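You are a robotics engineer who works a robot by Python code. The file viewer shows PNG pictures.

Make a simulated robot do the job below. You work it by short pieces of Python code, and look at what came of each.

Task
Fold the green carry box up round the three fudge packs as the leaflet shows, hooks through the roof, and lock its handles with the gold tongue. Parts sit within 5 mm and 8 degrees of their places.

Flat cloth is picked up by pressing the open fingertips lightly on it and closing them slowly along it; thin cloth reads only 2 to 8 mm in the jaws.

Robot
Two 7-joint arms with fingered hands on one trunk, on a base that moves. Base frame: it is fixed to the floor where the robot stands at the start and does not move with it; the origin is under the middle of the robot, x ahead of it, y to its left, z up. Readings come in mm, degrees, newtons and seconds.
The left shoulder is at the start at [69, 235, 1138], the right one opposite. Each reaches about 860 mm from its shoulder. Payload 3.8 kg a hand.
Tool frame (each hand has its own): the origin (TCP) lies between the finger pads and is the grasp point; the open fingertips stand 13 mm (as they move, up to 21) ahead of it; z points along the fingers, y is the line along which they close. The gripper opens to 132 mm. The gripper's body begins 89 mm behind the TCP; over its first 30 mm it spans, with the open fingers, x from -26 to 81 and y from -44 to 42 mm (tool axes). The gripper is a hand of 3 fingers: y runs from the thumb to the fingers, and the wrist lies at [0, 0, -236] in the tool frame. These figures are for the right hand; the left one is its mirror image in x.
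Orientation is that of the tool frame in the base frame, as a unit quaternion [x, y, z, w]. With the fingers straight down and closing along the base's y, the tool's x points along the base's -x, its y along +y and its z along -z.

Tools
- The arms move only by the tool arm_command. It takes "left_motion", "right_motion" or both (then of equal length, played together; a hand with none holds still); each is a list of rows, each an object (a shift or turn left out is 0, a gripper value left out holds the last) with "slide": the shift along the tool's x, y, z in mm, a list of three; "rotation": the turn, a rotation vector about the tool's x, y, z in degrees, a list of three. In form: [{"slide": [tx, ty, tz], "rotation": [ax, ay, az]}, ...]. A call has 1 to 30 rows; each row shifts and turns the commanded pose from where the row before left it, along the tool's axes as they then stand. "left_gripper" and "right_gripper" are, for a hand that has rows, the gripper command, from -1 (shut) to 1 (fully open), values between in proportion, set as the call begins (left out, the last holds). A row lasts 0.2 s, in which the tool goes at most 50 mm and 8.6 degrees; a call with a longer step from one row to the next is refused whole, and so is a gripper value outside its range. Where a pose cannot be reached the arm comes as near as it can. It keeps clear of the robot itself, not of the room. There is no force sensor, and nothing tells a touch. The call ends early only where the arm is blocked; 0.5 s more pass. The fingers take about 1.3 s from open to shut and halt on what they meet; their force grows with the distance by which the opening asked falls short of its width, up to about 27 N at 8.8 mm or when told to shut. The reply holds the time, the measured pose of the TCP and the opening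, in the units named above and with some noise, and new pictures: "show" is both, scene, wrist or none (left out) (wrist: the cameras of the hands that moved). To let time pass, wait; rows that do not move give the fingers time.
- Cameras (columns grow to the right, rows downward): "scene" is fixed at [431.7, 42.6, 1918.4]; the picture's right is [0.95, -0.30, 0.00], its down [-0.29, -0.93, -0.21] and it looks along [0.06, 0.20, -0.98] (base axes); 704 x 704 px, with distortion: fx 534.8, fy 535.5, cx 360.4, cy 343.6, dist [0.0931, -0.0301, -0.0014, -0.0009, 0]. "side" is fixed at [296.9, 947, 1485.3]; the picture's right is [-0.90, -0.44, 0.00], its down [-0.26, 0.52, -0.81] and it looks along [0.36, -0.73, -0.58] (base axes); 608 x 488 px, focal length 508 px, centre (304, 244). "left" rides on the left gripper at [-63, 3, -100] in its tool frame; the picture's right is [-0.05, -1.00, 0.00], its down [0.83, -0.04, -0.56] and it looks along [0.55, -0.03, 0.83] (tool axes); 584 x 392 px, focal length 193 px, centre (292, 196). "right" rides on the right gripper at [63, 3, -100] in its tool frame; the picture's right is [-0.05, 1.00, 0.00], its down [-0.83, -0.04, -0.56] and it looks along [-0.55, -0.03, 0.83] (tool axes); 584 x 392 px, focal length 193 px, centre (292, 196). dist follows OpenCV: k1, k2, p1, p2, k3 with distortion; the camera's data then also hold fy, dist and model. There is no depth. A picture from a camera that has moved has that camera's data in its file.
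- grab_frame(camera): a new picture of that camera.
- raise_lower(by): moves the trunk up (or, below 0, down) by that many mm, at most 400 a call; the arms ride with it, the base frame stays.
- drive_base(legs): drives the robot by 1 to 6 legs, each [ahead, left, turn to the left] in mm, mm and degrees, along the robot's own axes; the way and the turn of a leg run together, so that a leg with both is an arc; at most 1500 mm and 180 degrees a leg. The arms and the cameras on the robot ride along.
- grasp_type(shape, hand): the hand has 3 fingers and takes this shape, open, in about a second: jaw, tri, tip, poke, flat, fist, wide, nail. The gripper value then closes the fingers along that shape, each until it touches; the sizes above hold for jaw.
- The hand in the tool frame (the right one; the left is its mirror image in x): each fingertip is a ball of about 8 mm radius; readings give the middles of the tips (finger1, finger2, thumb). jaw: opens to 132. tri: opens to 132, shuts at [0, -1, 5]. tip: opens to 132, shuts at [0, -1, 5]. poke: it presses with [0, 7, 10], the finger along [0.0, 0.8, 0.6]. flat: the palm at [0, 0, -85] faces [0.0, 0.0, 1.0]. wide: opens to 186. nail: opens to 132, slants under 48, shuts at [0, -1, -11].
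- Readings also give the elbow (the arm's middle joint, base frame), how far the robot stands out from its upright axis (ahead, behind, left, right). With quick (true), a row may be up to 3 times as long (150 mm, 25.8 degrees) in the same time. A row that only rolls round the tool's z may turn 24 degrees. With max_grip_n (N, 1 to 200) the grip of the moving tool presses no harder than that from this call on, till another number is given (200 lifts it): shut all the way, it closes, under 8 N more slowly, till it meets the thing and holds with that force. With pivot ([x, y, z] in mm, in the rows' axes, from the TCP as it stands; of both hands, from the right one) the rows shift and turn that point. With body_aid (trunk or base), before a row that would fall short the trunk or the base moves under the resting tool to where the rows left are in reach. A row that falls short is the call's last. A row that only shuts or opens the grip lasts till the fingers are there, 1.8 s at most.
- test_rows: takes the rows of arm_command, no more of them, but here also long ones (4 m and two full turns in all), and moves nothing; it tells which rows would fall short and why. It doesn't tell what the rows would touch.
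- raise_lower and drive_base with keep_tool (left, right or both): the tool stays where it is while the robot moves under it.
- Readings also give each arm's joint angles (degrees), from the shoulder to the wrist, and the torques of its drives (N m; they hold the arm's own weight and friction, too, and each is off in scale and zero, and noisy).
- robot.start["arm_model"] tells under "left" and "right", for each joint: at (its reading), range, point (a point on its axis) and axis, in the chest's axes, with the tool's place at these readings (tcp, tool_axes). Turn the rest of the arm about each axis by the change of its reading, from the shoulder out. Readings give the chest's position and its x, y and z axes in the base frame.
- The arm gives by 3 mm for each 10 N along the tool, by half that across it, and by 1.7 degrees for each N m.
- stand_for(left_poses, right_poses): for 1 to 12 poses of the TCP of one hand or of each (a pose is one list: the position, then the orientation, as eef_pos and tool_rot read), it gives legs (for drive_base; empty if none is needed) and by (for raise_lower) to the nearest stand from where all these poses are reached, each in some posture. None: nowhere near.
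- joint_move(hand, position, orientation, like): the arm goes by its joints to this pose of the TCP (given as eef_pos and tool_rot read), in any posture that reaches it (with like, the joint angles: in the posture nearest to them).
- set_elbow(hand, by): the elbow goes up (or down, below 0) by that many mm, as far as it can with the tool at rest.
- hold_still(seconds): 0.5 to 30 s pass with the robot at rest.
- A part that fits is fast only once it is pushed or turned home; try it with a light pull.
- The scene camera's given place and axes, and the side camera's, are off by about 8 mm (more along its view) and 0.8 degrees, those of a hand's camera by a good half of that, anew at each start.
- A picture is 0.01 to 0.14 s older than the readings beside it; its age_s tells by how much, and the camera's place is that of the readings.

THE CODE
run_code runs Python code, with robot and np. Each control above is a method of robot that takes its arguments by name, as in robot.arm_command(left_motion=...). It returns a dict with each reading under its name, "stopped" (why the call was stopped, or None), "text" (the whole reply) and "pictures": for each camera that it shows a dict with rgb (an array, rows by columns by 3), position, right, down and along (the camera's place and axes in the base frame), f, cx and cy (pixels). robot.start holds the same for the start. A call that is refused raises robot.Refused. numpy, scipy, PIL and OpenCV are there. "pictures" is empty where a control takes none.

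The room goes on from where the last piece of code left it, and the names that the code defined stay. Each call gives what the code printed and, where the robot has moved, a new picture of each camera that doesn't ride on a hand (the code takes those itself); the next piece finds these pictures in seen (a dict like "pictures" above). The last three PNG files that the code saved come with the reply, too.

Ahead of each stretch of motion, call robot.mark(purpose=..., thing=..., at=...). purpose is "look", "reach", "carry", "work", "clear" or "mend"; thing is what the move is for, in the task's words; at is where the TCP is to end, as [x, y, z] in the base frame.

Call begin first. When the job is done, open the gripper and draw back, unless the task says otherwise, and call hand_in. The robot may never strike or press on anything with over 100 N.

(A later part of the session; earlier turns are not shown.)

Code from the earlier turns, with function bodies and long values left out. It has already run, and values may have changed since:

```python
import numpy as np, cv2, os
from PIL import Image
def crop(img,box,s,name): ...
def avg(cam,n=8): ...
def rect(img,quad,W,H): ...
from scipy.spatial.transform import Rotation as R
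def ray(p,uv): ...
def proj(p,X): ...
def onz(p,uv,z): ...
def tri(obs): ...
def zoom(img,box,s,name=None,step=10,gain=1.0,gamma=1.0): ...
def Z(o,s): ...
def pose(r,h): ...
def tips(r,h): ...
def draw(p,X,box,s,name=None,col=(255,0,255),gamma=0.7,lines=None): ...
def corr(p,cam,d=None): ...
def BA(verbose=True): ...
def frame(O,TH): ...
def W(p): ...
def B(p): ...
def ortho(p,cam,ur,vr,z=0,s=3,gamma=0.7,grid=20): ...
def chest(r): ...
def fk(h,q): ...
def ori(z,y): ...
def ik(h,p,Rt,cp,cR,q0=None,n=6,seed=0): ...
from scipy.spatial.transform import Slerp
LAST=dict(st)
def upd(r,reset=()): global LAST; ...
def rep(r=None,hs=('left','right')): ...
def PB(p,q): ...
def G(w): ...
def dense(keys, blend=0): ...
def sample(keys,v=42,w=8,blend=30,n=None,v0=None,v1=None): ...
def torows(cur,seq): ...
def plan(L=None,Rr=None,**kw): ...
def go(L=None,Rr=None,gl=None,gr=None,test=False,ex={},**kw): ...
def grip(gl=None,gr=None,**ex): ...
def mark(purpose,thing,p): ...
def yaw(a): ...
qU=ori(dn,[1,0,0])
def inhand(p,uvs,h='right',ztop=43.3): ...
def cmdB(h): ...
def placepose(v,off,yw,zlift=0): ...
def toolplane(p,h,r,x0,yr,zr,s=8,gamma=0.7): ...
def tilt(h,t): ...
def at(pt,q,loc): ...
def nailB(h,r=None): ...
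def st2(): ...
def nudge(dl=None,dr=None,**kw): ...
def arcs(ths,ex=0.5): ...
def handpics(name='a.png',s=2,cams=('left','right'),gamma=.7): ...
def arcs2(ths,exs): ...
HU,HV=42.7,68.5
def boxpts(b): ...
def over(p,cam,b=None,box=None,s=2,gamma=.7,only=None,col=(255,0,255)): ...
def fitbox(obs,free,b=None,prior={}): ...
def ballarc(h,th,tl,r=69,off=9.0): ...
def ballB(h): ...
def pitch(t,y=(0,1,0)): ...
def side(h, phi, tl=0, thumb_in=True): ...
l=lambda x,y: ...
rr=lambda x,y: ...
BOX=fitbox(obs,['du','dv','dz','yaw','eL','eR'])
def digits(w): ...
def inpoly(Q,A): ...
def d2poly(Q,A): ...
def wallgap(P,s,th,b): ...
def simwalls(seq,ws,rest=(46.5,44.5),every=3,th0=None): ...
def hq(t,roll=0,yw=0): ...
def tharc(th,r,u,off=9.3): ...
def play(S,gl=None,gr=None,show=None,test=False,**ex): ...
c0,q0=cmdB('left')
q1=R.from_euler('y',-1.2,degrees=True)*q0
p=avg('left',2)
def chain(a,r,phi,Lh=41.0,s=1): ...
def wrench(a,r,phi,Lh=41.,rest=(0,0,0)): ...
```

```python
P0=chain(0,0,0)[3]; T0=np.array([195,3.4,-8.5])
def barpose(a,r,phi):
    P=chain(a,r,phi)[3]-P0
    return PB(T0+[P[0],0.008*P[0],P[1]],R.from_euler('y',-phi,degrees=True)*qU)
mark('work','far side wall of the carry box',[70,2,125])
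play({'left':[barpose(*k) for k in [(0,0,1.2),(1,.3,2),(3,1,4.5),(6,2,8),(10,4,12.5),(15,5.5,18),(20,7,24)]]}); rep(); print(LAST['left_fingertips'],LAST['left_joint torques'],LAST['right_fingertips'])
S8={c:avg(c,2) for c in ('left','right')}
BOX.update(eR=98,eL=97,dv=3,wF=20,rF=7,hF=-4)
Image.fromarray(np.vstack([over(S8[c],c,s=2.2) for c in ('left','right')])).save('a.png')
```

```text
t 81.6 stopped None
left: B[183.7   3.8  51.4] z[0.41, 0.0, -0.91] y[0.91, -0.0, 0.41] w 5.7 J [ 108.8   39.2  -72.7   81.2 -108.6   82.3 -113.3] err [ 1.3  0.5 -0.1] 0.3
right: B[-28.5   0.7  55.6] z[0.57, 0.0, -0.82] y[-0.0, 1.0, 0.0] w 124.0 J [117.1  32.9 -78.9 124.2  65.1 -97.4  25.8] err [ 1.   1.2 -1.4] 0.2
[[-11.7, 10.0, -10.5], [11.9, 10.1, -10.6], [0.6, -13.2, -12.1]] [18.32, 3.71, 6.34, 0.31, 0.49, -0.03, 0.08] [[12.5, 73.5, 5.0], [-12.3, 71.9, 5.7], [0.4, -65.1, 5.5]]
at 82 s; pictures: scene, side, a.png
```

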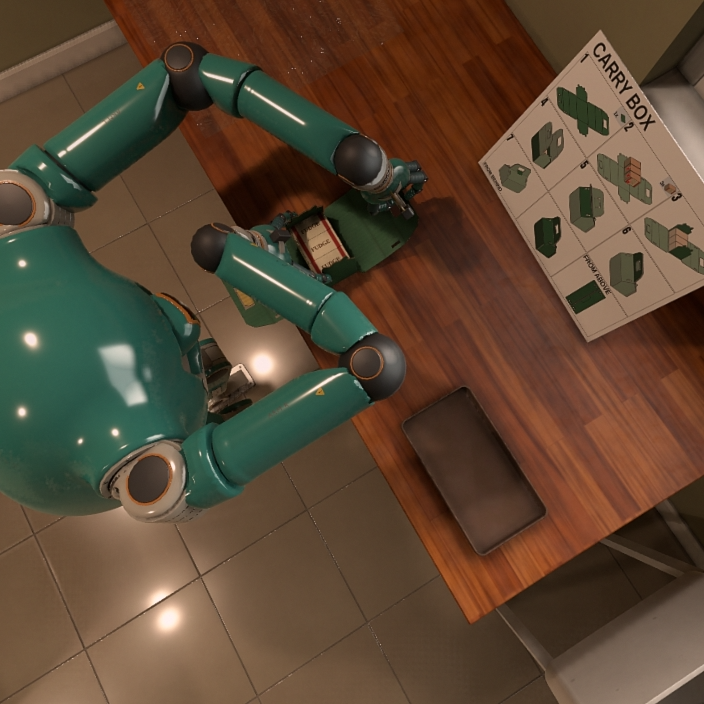

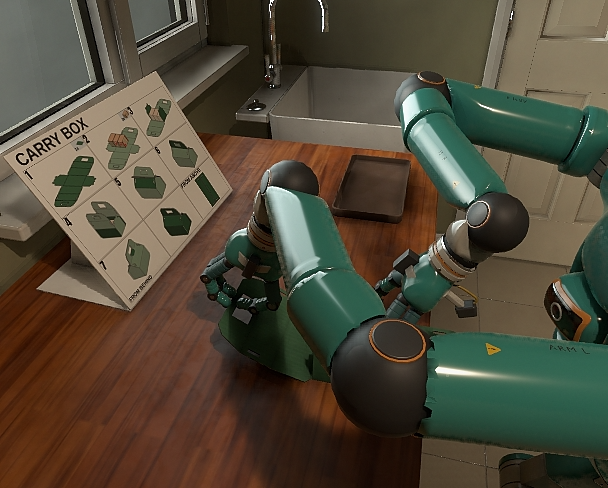

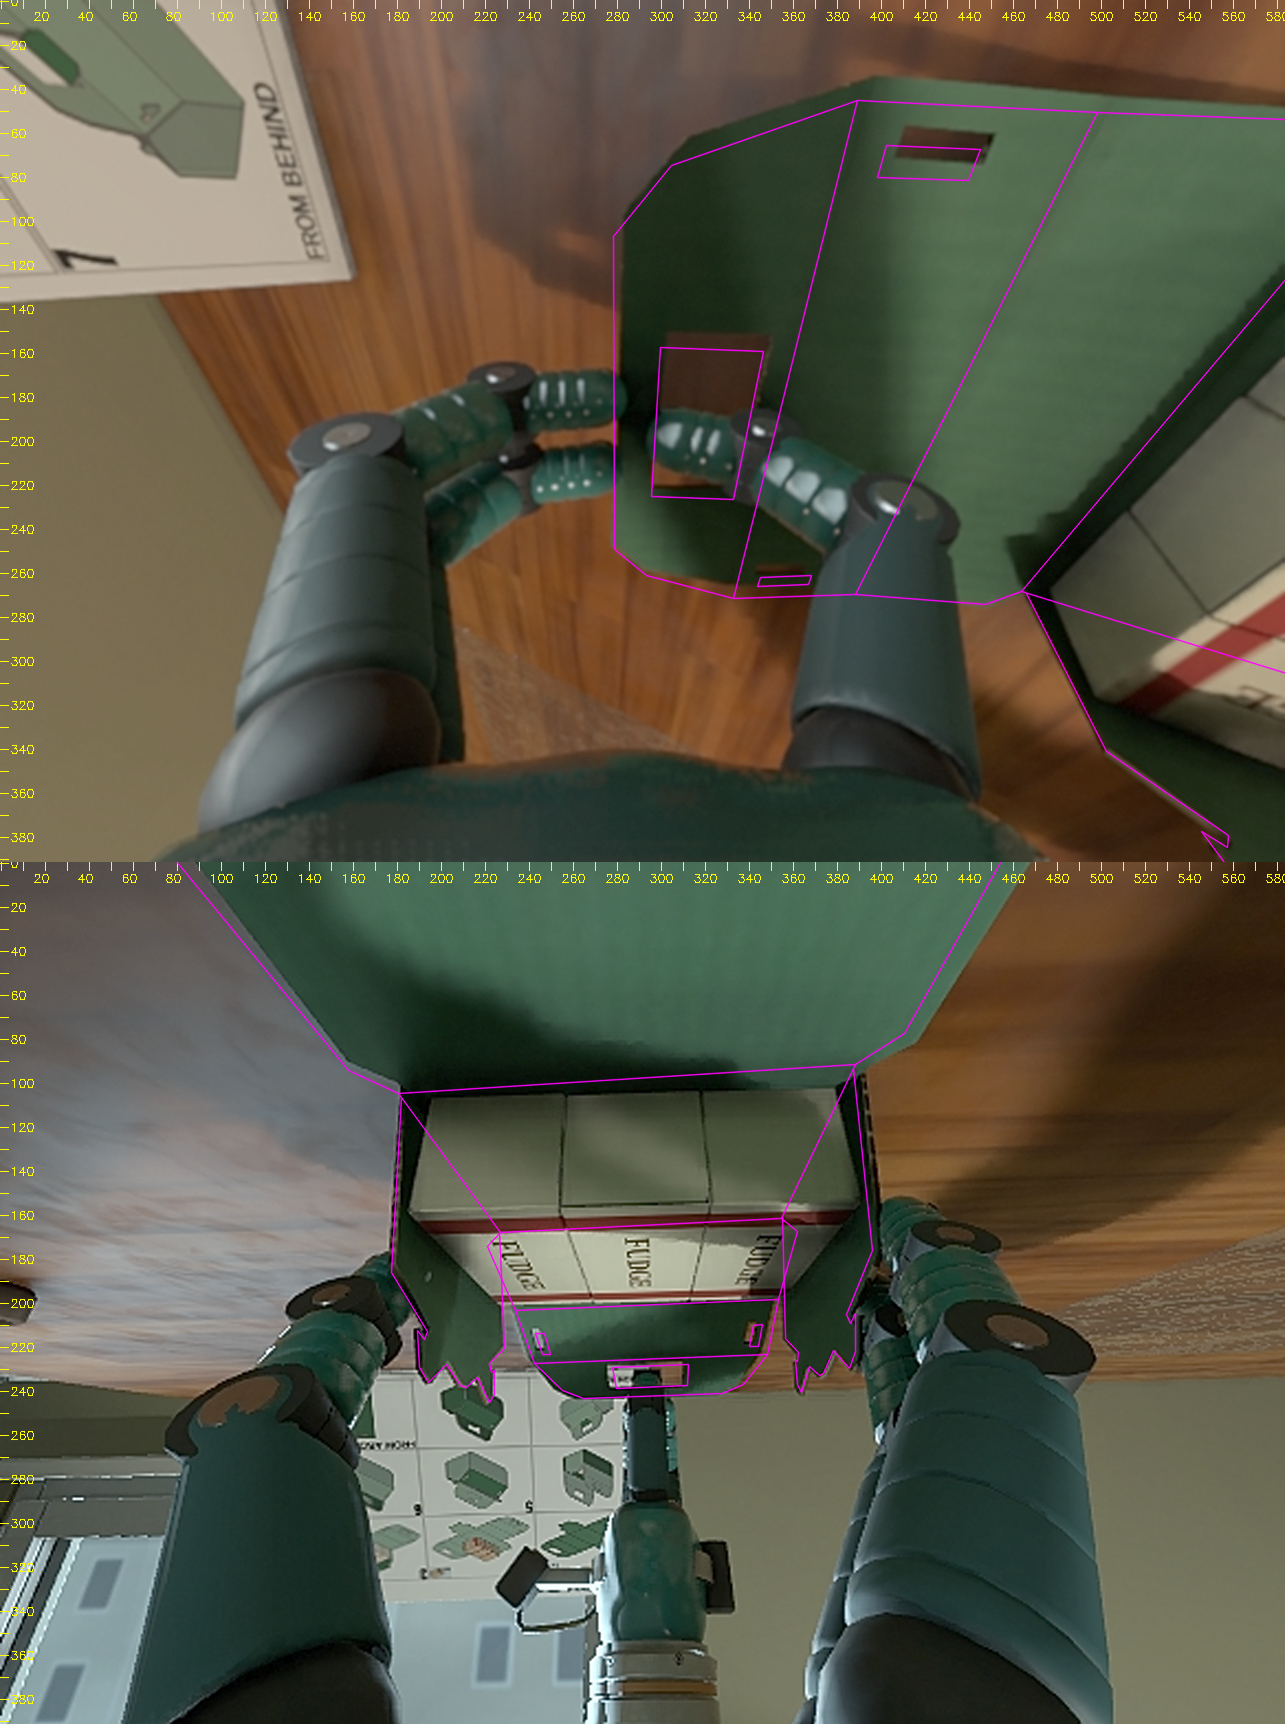

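```python
zoom(S8['left']['rgb'],(0,0,170,140),7,'c.png',gamma=.7)
path=[(24,8,27),(29,9,30.5),(35,10,34),(41,11,36),(47,12,38),(53,13,38),(59,14.5,38),(65,16,38),(71,18,37.5),(76,19,37),(80,20,36.5),(83,20,36)]
S={'left':[barpose(*k) for k in path]}
play(S,test=True)
play(S); rep(); print(LAST['left_fingertips'],LAST['left_joint torques'],LAST['right_fingertips'])
S8={c:avg(c,2) for c in ('left','right')}
BOX.update(wF=83,rF=20,hF=-67)
Image.fromarray(np.vstack([over(S8[c],c,s=2.2) for c in ('left','right')])).save('a.png')
```

```text
12 rows; every row is in reach
left fingertips at the last pose, as now bent (base frame): [[554.0, 440.0, 1043.0], [549.0, 463.0, 1043.0], [533.0, 447.0, 1031.0]]
t 84.5 stopped None
left: B[ 71.5   1.1 125.1] z[0.59, -0.0, -0.81] y[0.81, 0.0, 0.59] w 0.0 J [ 114.2   48.   -70.   115.5 -113.2   93.7  -88.3] err [-1.4 -1.3  0.9] 0.1
right: B[-28.9   0.4  56.8] z[0.57, 0.0, -0.82] y[-0.0, 1.0, 0.0] w 124.0 J [117.1  33.  -79.  124.1  65.  -97.4  25.6] err [ 0.6  0.9 -0.2] 0.2
[[-12.4, 2.6, -11.4], [12.6, 2.0, -12.7], [0.1, -5.9, -13.0]] [16.0, 3.94, 6.39, -1.89, -0.59, -0.1, 0.03] [[12.5, 73.5, 5.0], [-12.3, 71.9, 5.7], [0.4, -65.1, 5.5]]
at 85 s; pictures: scene, side, c.png, a.png
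```

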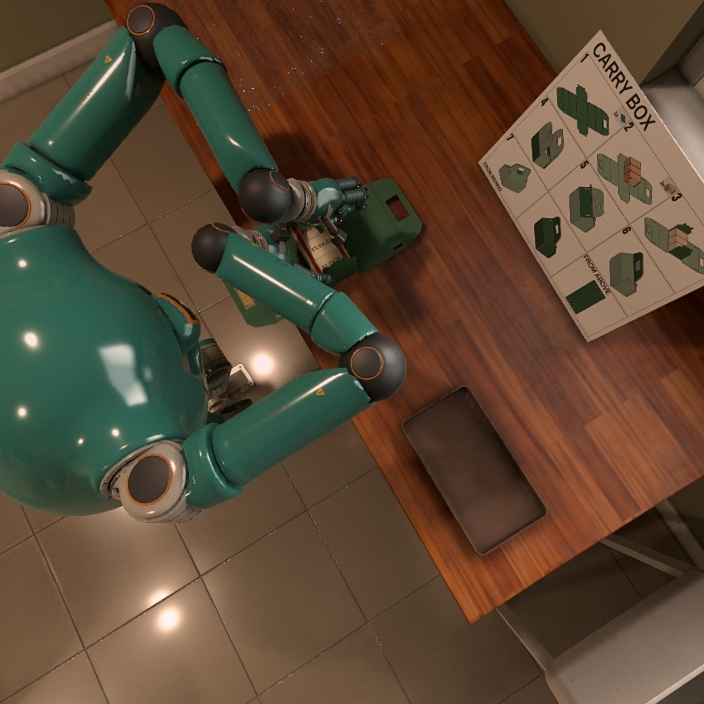

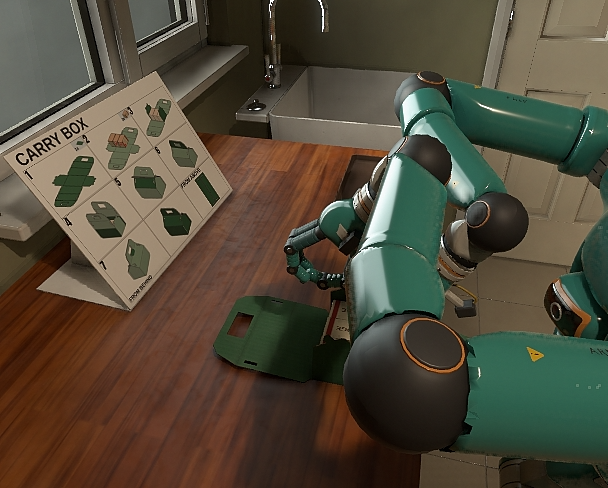

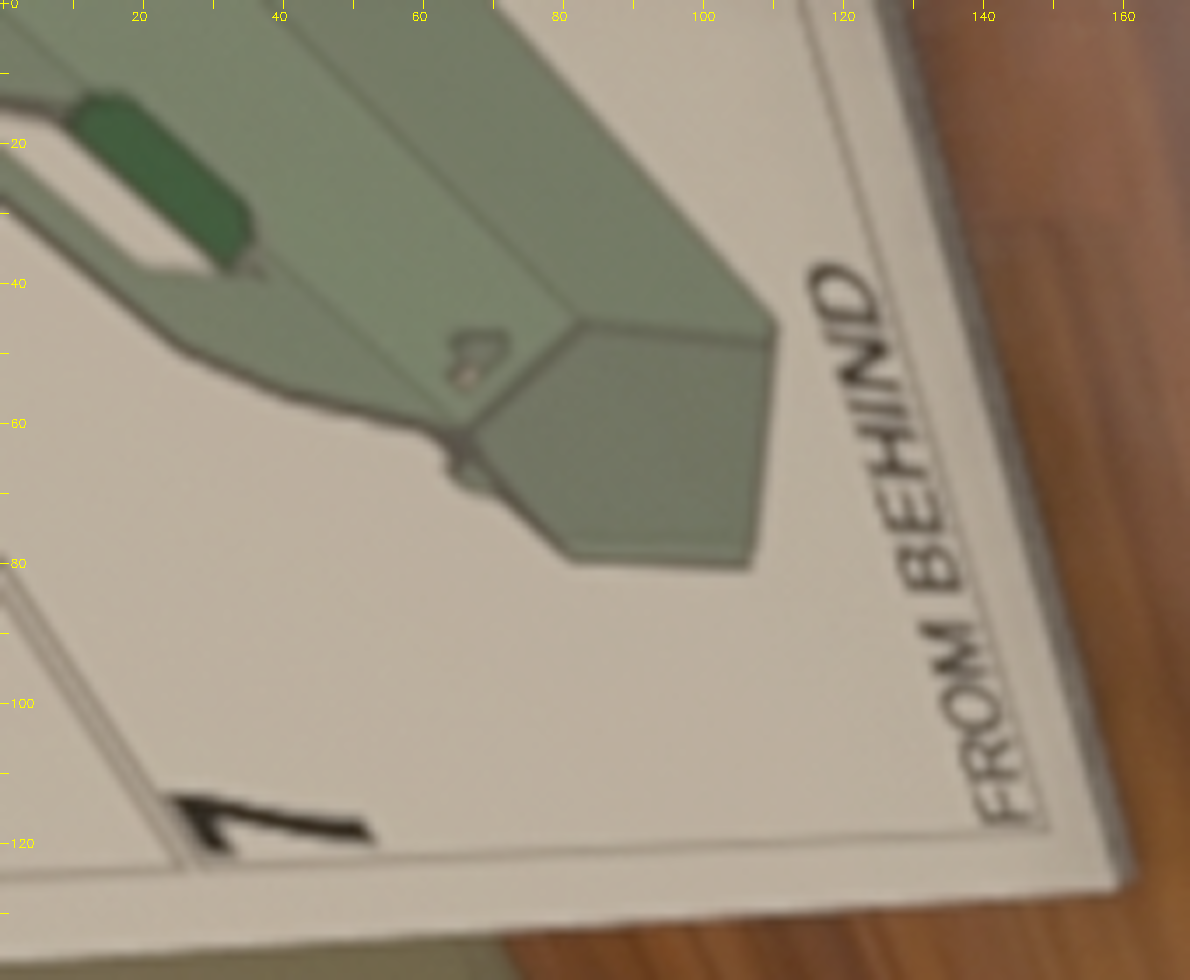

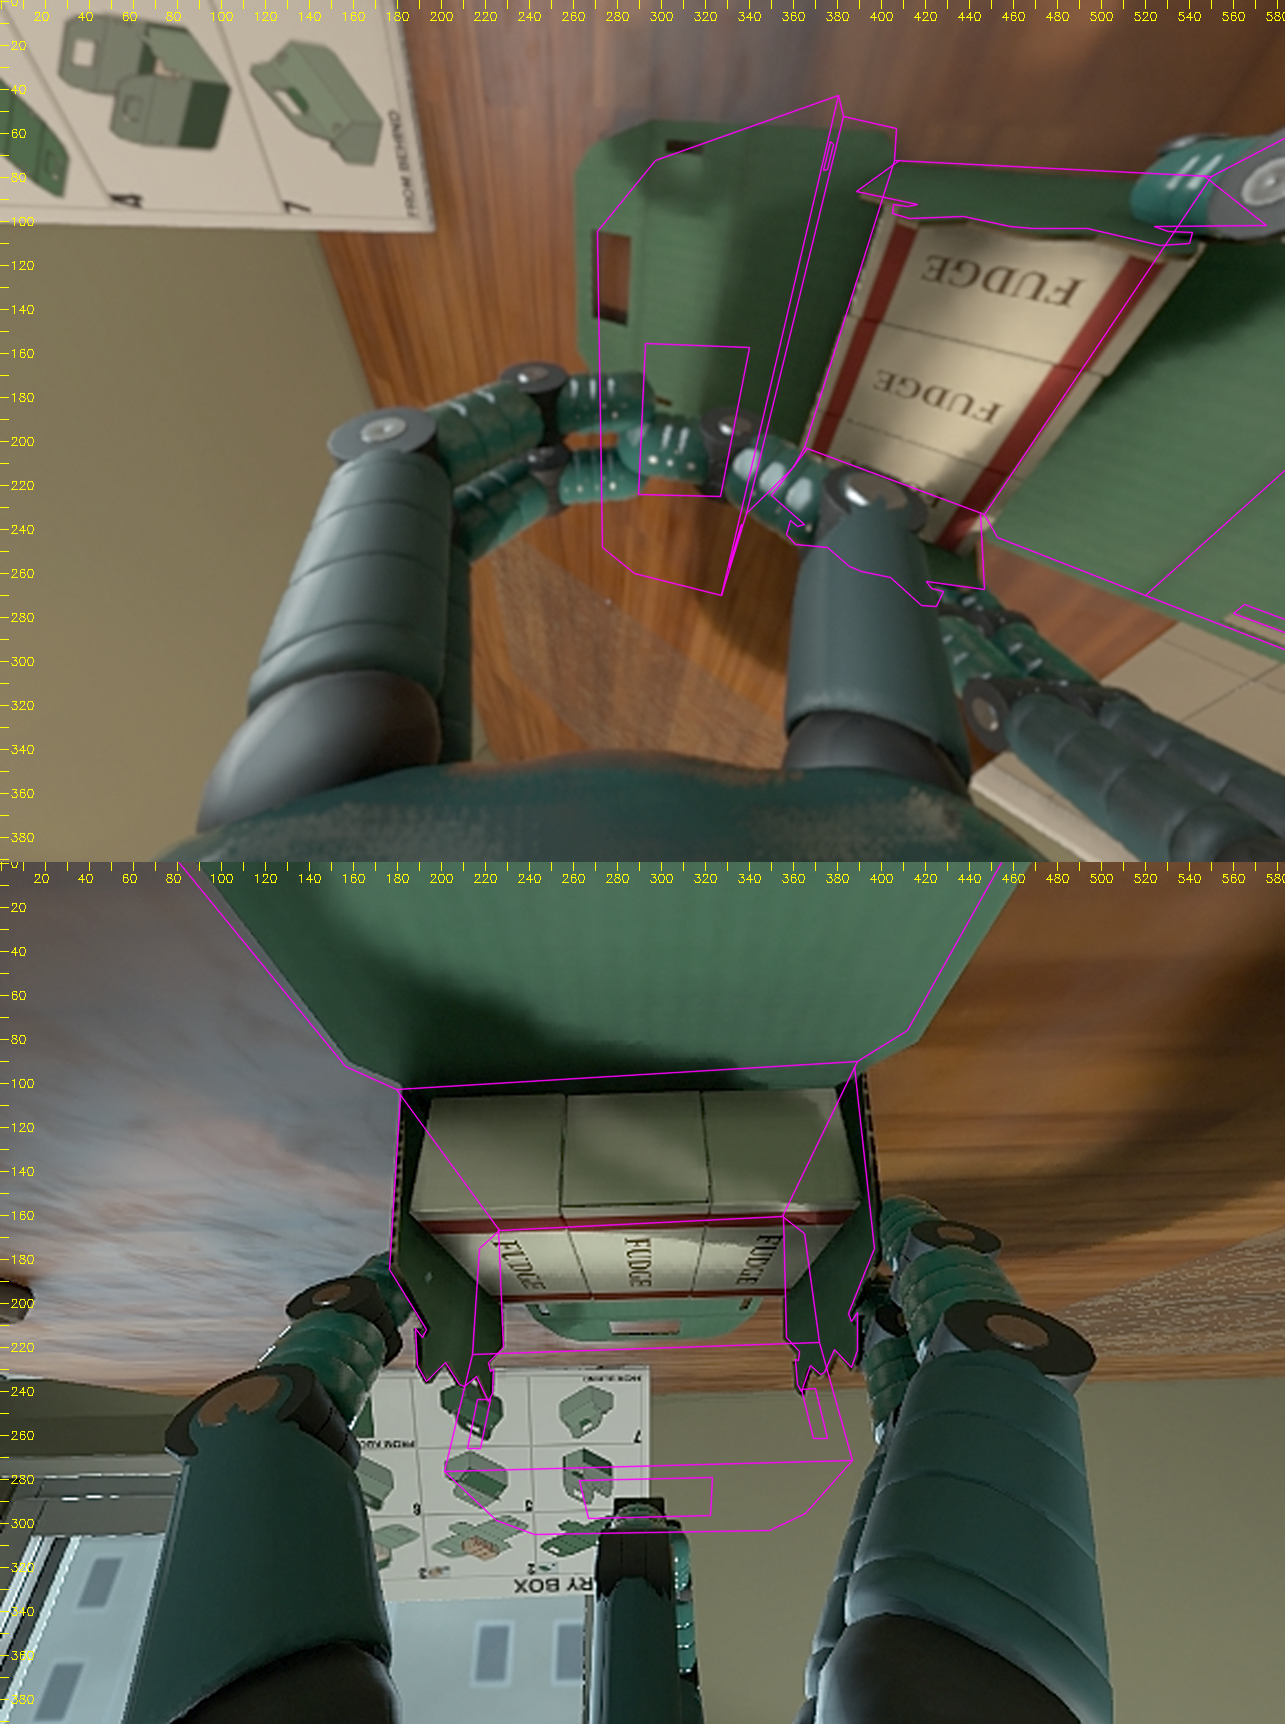

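```python
S8.update({c:avg(c,4) for c in ('side','scene')})
b=dict(BOX,wF=8,rF=2,hF=0)
Image.fromarray(np.hstack([over(S8['side'],'side',b,box=(205,285,350,395),s=6),over(S8['scene'],'scene',b,box=(340,170,430,280),s=6)])).save('a.png')
Image.fromarray(np.vstack([over(S8['left'],'left',b,box=(240,40,440,200),s=5),over(S8['right'],'right',b,box=(200,170,400,240),s=5)])).save('b.png')
```

```text
at 87 s; pictures: a.png, b.png
```

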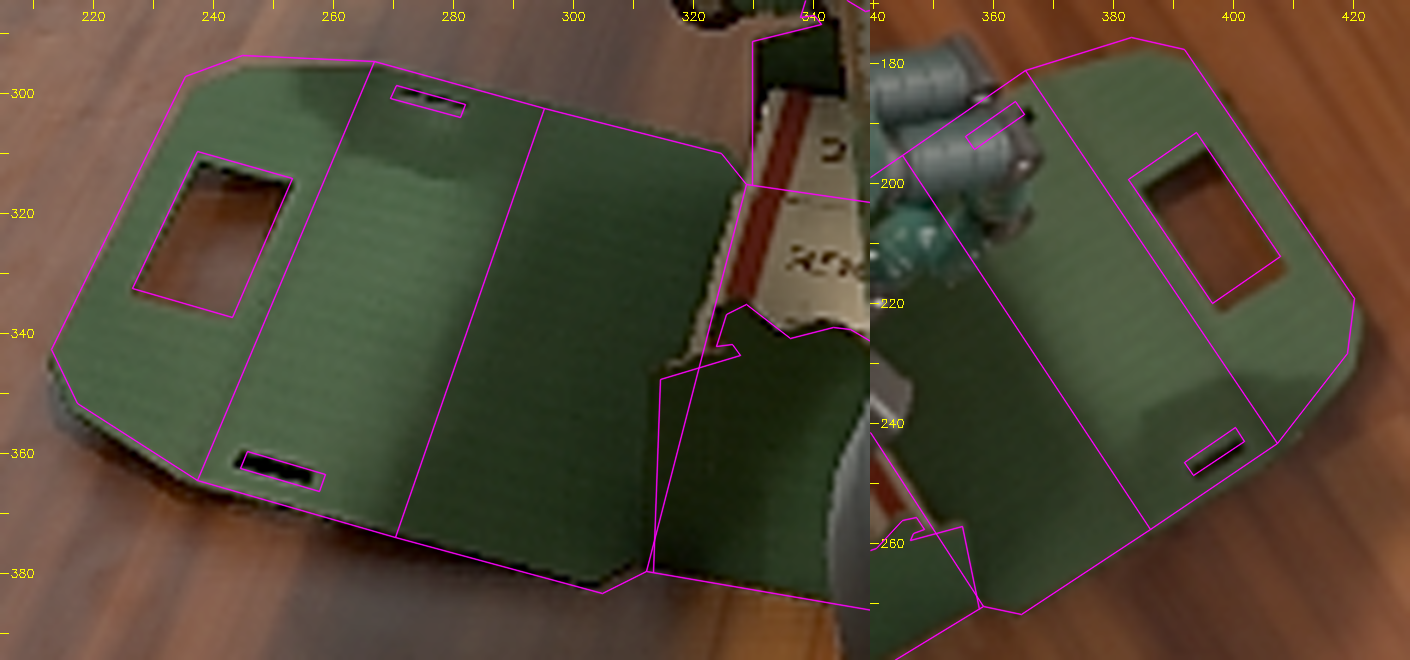

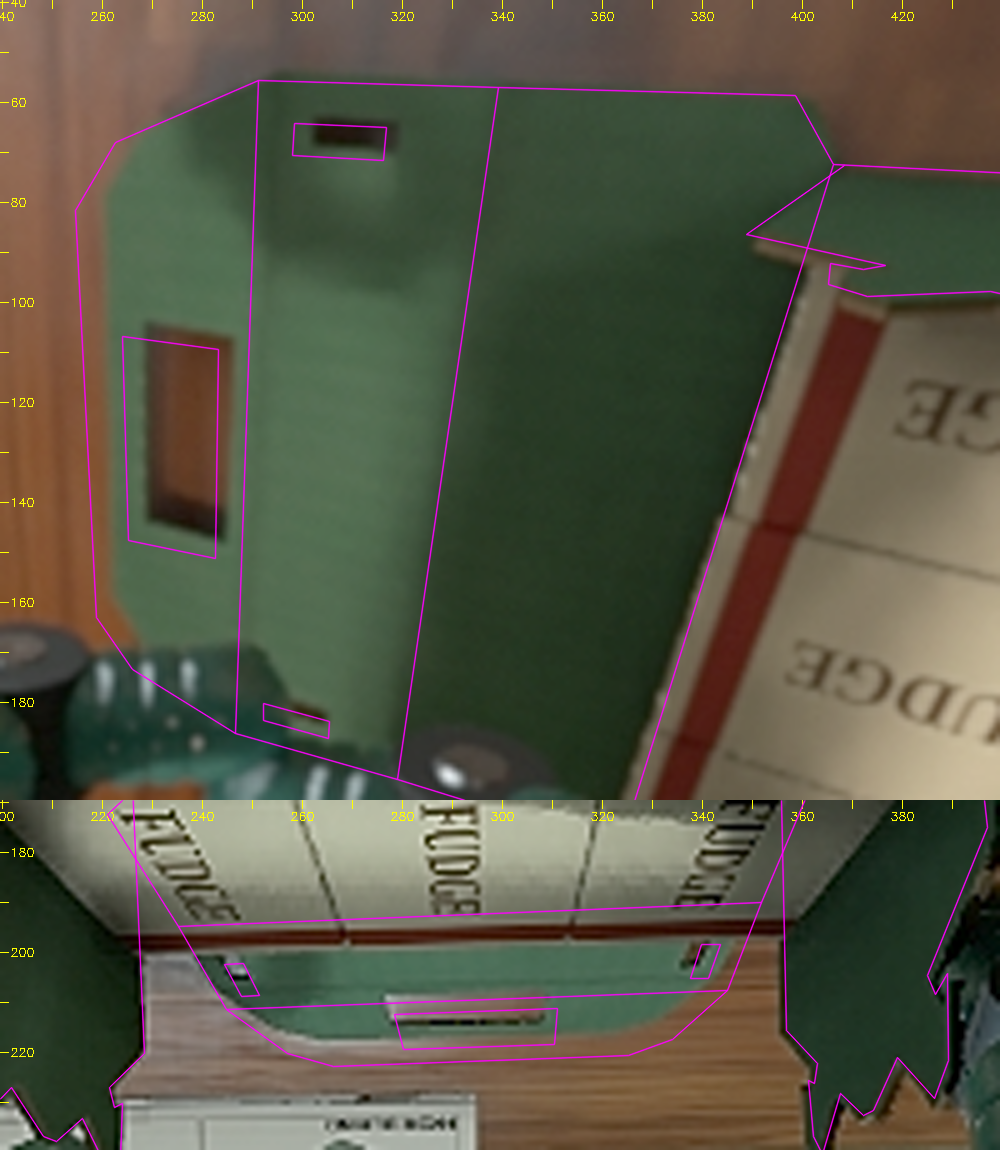

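```python
a=Z((205,285),6); c=Z((240,40),5); d_=Z((200,10),5); e_=Z((195,170),6)
obs=[('side',S8['side'],'oF',i,a(*uv)) for i,uv in {2:(196,159),3:(293,181),0:(232,320),1:(131,291)}.items()]
obs+=[('left',S8['left'],'oF',i,c(*uv)) for i,uv in {2:(144,322),3:(233,337),0:(226,543),1:(146,521)}.items()]
obs+=[('right',S8['right'],'oF',i,d_(*uv)) for i,uv in {3:(385,996),0:(547,993),2:(392,1025),1:(545,1020)}.items()]
obs+=[('scene',S8['scene'],'oF',i,e_(*uv)) for i,uv in {0:(1140,190),1:(1203,148),2:(1286,270),3:(1221,311)}.items()]
rr=lambda x,y:(x/2.2,(y-862.4)/2.2)
obs+=[('right',S8['right'],'floor',0,rr(399,1086)),('right',S8['right'],'floor',1,rr(862,1059))]
BOX=fitbox(obs,['du','dv','yaw','wF','rF','hF'],dict(BOX,wF=7,rF=0,hF=0),prior={'rF':3,'hF':3})
o=boxpts(BOX); print(o['hF'])
```

```text
{'du': -1.3, 'dv': 3.7, 'yaw': -0.4, 'wF': 6.6, 'rF': -0.4, 'hF': -0.9} res [ 1.   1.   0.6  1.   0.3  0.8  0.5  1.6 -0.5 -0.5  0.  -0.4 -0.3  0.1 -0.5  0.1  0.3  0.5  0.3  0.1  0.5  0.7 -0.1  0.7 -0.9  0.2  0.   0.1 -0.2  0.6 -0.9
  0.9  0.  -0.1 -0.4  2.7 -0.1 -0.3]
[[151.5  80.6   9.2]
 [186.3  68.4  12.4]
 [198.2  54.3  13.5]
 [197.4 -49.7  13.5]
 [185.3 -63.6  12.4]
 [150.4 -75.4   9.2]]
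at 87 s; pictures: none, as the robot has not moved
```

```python
mark('mend','far handle of the carry box',[178,60,25])
qE=tilt('left',55)
KL=[([130,70,135],None),([176,125,90],qE)]
c0,q0=cmdB('left'); KL[0]=(KL[0][0],Slerp([0,1],R.concatenate([q0,qE]))(0.5))
go(KL,None,test=True)
go(KL,None,ex=dict(max_grip_n=27))
upd(robot.grasp_type(shape='jaw',hand='left'))
go([([178,112,48],qE)],None,gl=46,v=9)
print(LAST['left_fingertips'])
S9={c:avg(c,3) for c in ('left','right','side')}
Image.fromarray(np.hstack([toolplane(S9['left'],'left',LAST,-9,(-90,0),(-70,30)),toolplane(S9['left'],'left',LAST,-21,(0,90),(-70,30))])).save('a.png')
Image.fromarray(over(S9['left'],'left',s=2.4)).save('b.png')
```

```text
16 rows; every row is in reach
left fingertips at the last pose, as now bent (base frame): [[631.0, 608.0, 1000.0], [608.0, 602.0, 1000.0], [620.0, 602.0, 1006.0]]
t 90.5 stopped None
left: B[175.4 124.   93.1] z[-0.01, -0.82, -0.57] y[-0.0, 0.57, -0.82] w 0.0 J [ 85.3  55.4 -43.4  58.6 -54.9  81.8 -71.3] err [-0.6 -1.   3.1] 0.4
t 92.9 stopped None
left: B[175.9 111.4  49.9] z[-0.01, -0.82, -0.57] y[0.0, 0.57, -0.82] w 54.1 J [ 82.2  53.1 -44.1  58.8 -56.2  78.5 -73.8] err [-2.1 -0.6  1.9] 0.4
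[[-11.1, 33.1, 5.3], [12.5, 31.6, 5.2], [-0.5, -38.8, 4.6]]
at 93 s; pictures: scene, side, a.png, b.png
```

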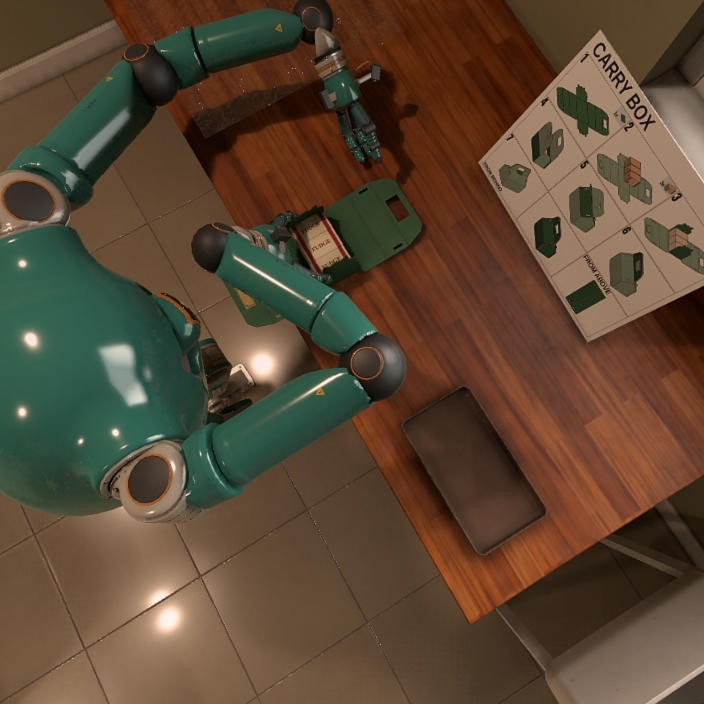

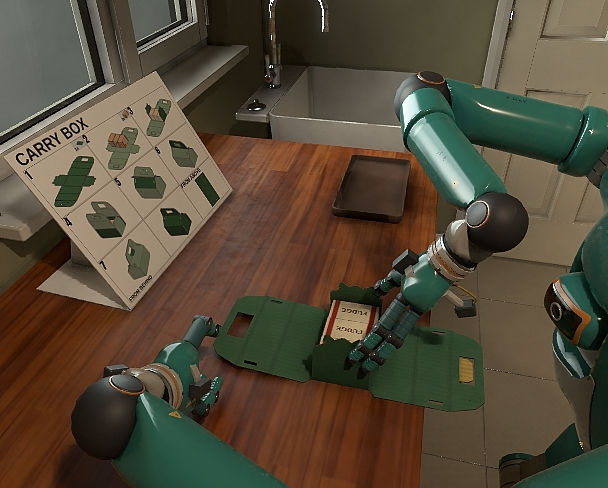

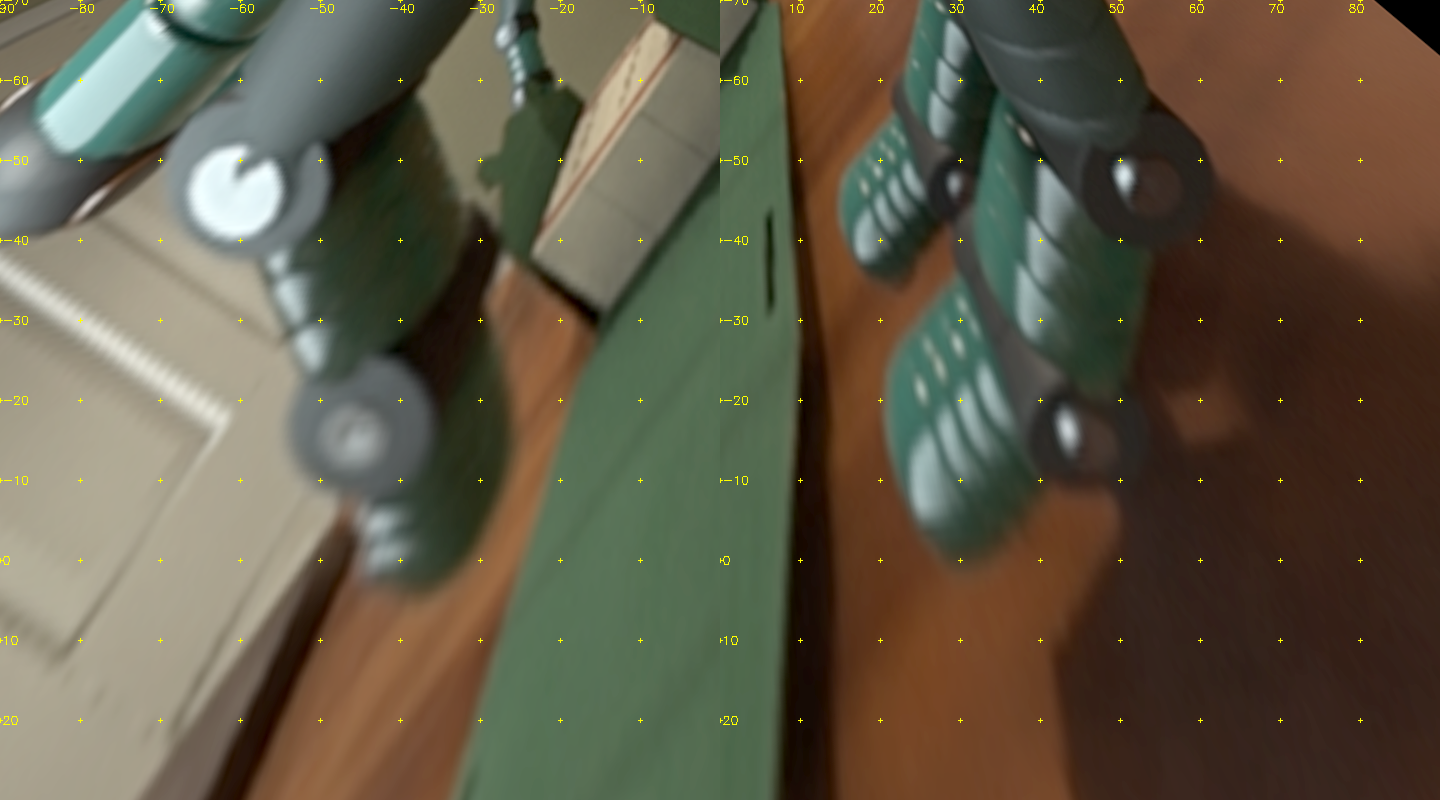

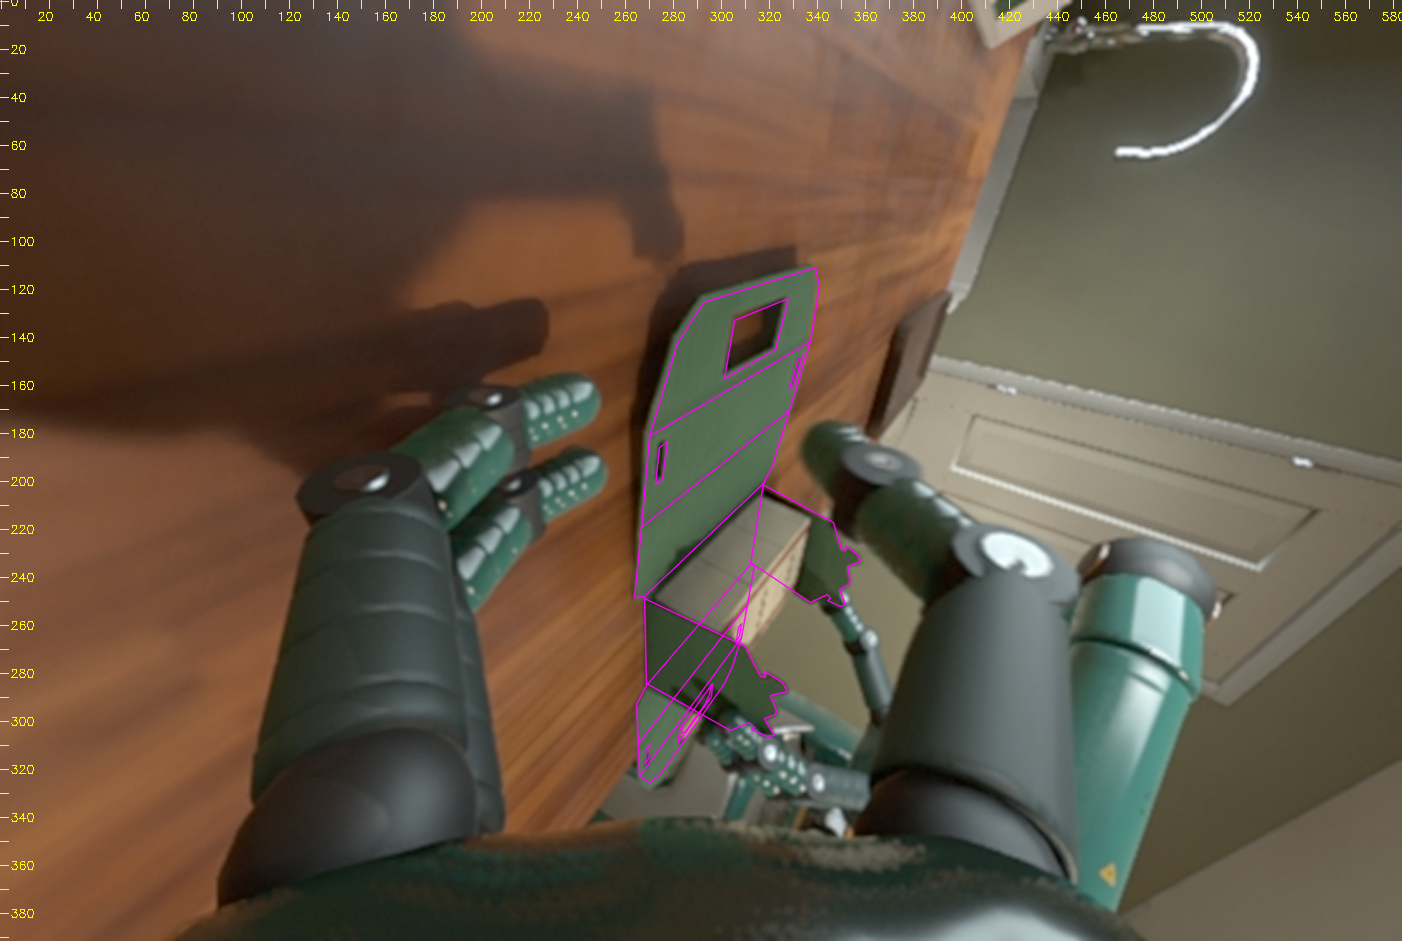

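```python
FB=np.array([0,30.3,5.2])
RH0=cmdB('right')
def rottip(a):
    rot=R.from_euler('y',-a,degrees=True); pv=np.array([-44,0,-4.]); return (pv+rot.apply(RH0[0]-pv),rot*RH0[1])
pE,_=at([177,92,6.5],qE,FB)
go([(pE+[1.5,0.5,-1.5],qE)],[rottip(2.3)],v=6,v1=3)
print(LAST['left_fingertips'],B(tips(LAST,'left')),LAST['left_joint torques'])
S9={c:avg(c,3) for c in ('left','right')}
Image.fromarray(over(S9['left'],'left',dict(BOX,dz=-1.3,wF=8.9),box=(150,70,400,330),s=4.5)).save('b.png')
```

```text
t 94.8 stopped None
left: B[177.8  79.2  34.8] z[-0.0, -0.82, -0.58] y[-0.0, 0.58, -0.82] w 45.1 J [ 82.4  49.9 -46.7  59.1 -57.   74.6 -73. ] err [-0.7 -0.2  2. ] 0.3
right: B[-32.    1.4  57.9] z[0.6, 0.0, -0.8] y[0.0, 1.0, 0.0] w 124.0 J [117.1  32.  -80.1 125.3  62.9 -98.5  27.9] err [-0.1  1.9  0.4] 0.2
[[-11.4, 30.3, 4.5], [11.2, 31.5, 5.4], [0.2, -32.2, 3.7]] [[189.2  93.    7.4]
 [166.6  93.    6. ]
 [177.6  57.7  59. ]] [17.64, 6.95, 4.82, 2.1, 0.32, -0.18, 0.08]
at 95 s; pictures: scene, side, b.png
```

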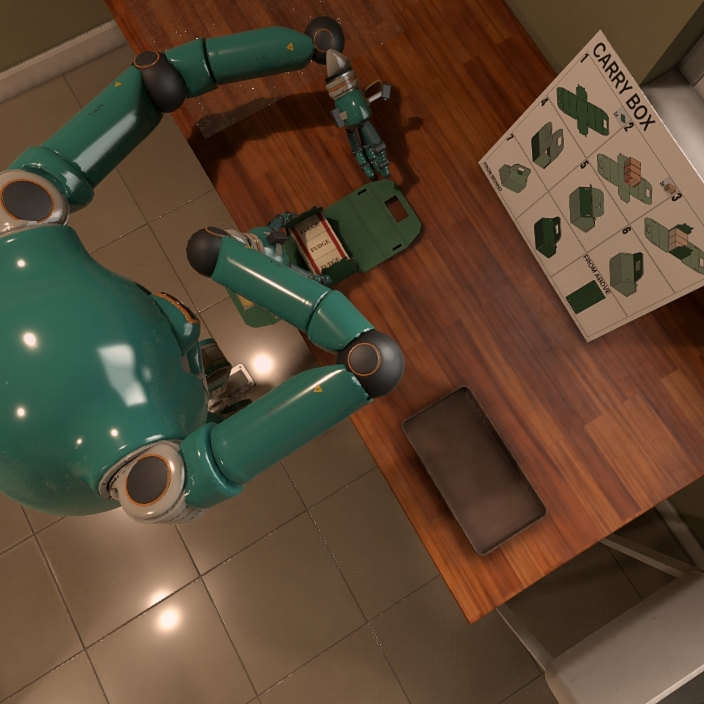

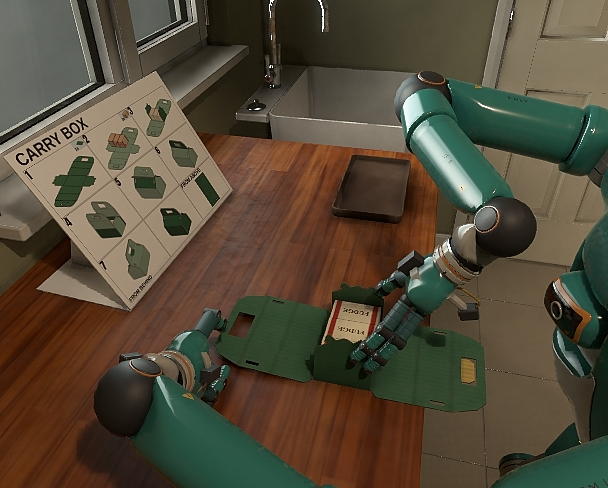

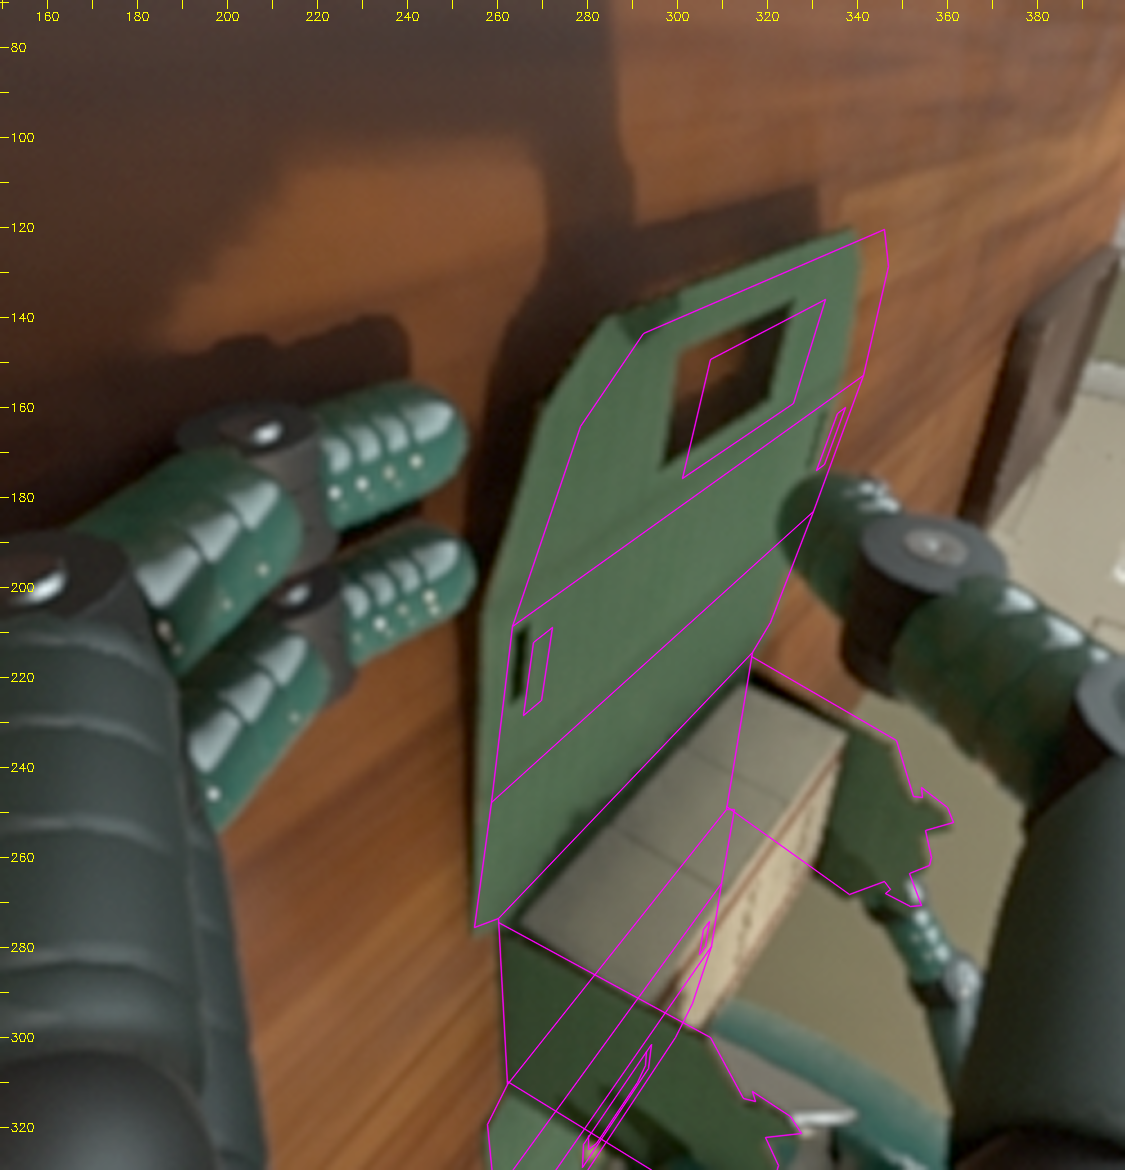

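```python
c=Z((150,70),4.5)
S9.update(side=avg('side',3))
obs=[('left',S9['left'],'hF',i,c(*uv)) for i,uv in {0:(484,610),1:(541,408),2:(605,320),3:(853,227)}.items()]
obs+=[('left',S9['left'],'oF',i,c(*uv)) for i,uv in {0:(663,471),1:(678,354),2:(793,302),3:(768,402)}.items()]
obs+=[('left',S9['left'],'eR',i,c(*uv)) for i,uv in {1:(896,742),6:(951,822)}.items()]+[('left',S9['left'],'eL',1,c(708,1040)),('left',S9['left'],'floor',2,c(503,922))]
BOX=fitbox(obs,['du','dv','dz','yaw','wF','rF','hF'],prior={'rF':1,'hF':1,'dz':1,'yaw':0.5})
o=boxpts(BOX); print(o['hF'])
Image.fromarray(over(S9['left'],'left',box=(150,70,400,330),s=4.5)).save('b.png')
Image.fromarray(over(S9['side'],'side',box=(190,280,495,420),s=4.5)).save('a.png')
```

```text
{'du': -3.3, 'dv': 3.3, 'dz': -2.0, 'yaw': -0.7, 'wF': 5.6, 'rF': -0.3, 'hF': -0.6} res [ 0.9  0.5  0.7  1.  -0.4  0.4 -0.4  0.  -1.3 -0.1 -0.4 -0.7  0.3 -1.4  0.4 -0.6 -0.4  0.4 -0.1  0.7  0.2 -0.7 -1.  -0.6  0.1  0.3  1.1 -0.6]
[[150.2  79.3   8.6]
 [184.9  66.8  11.5]
 [196.7  52.7  12.5]
 [195.3 -51.3  12.5]
 [183.2 -65.1  11.5]
 [148.1 -76.7   8.6]]
at 95 s; pictures: b.png, a.png
```

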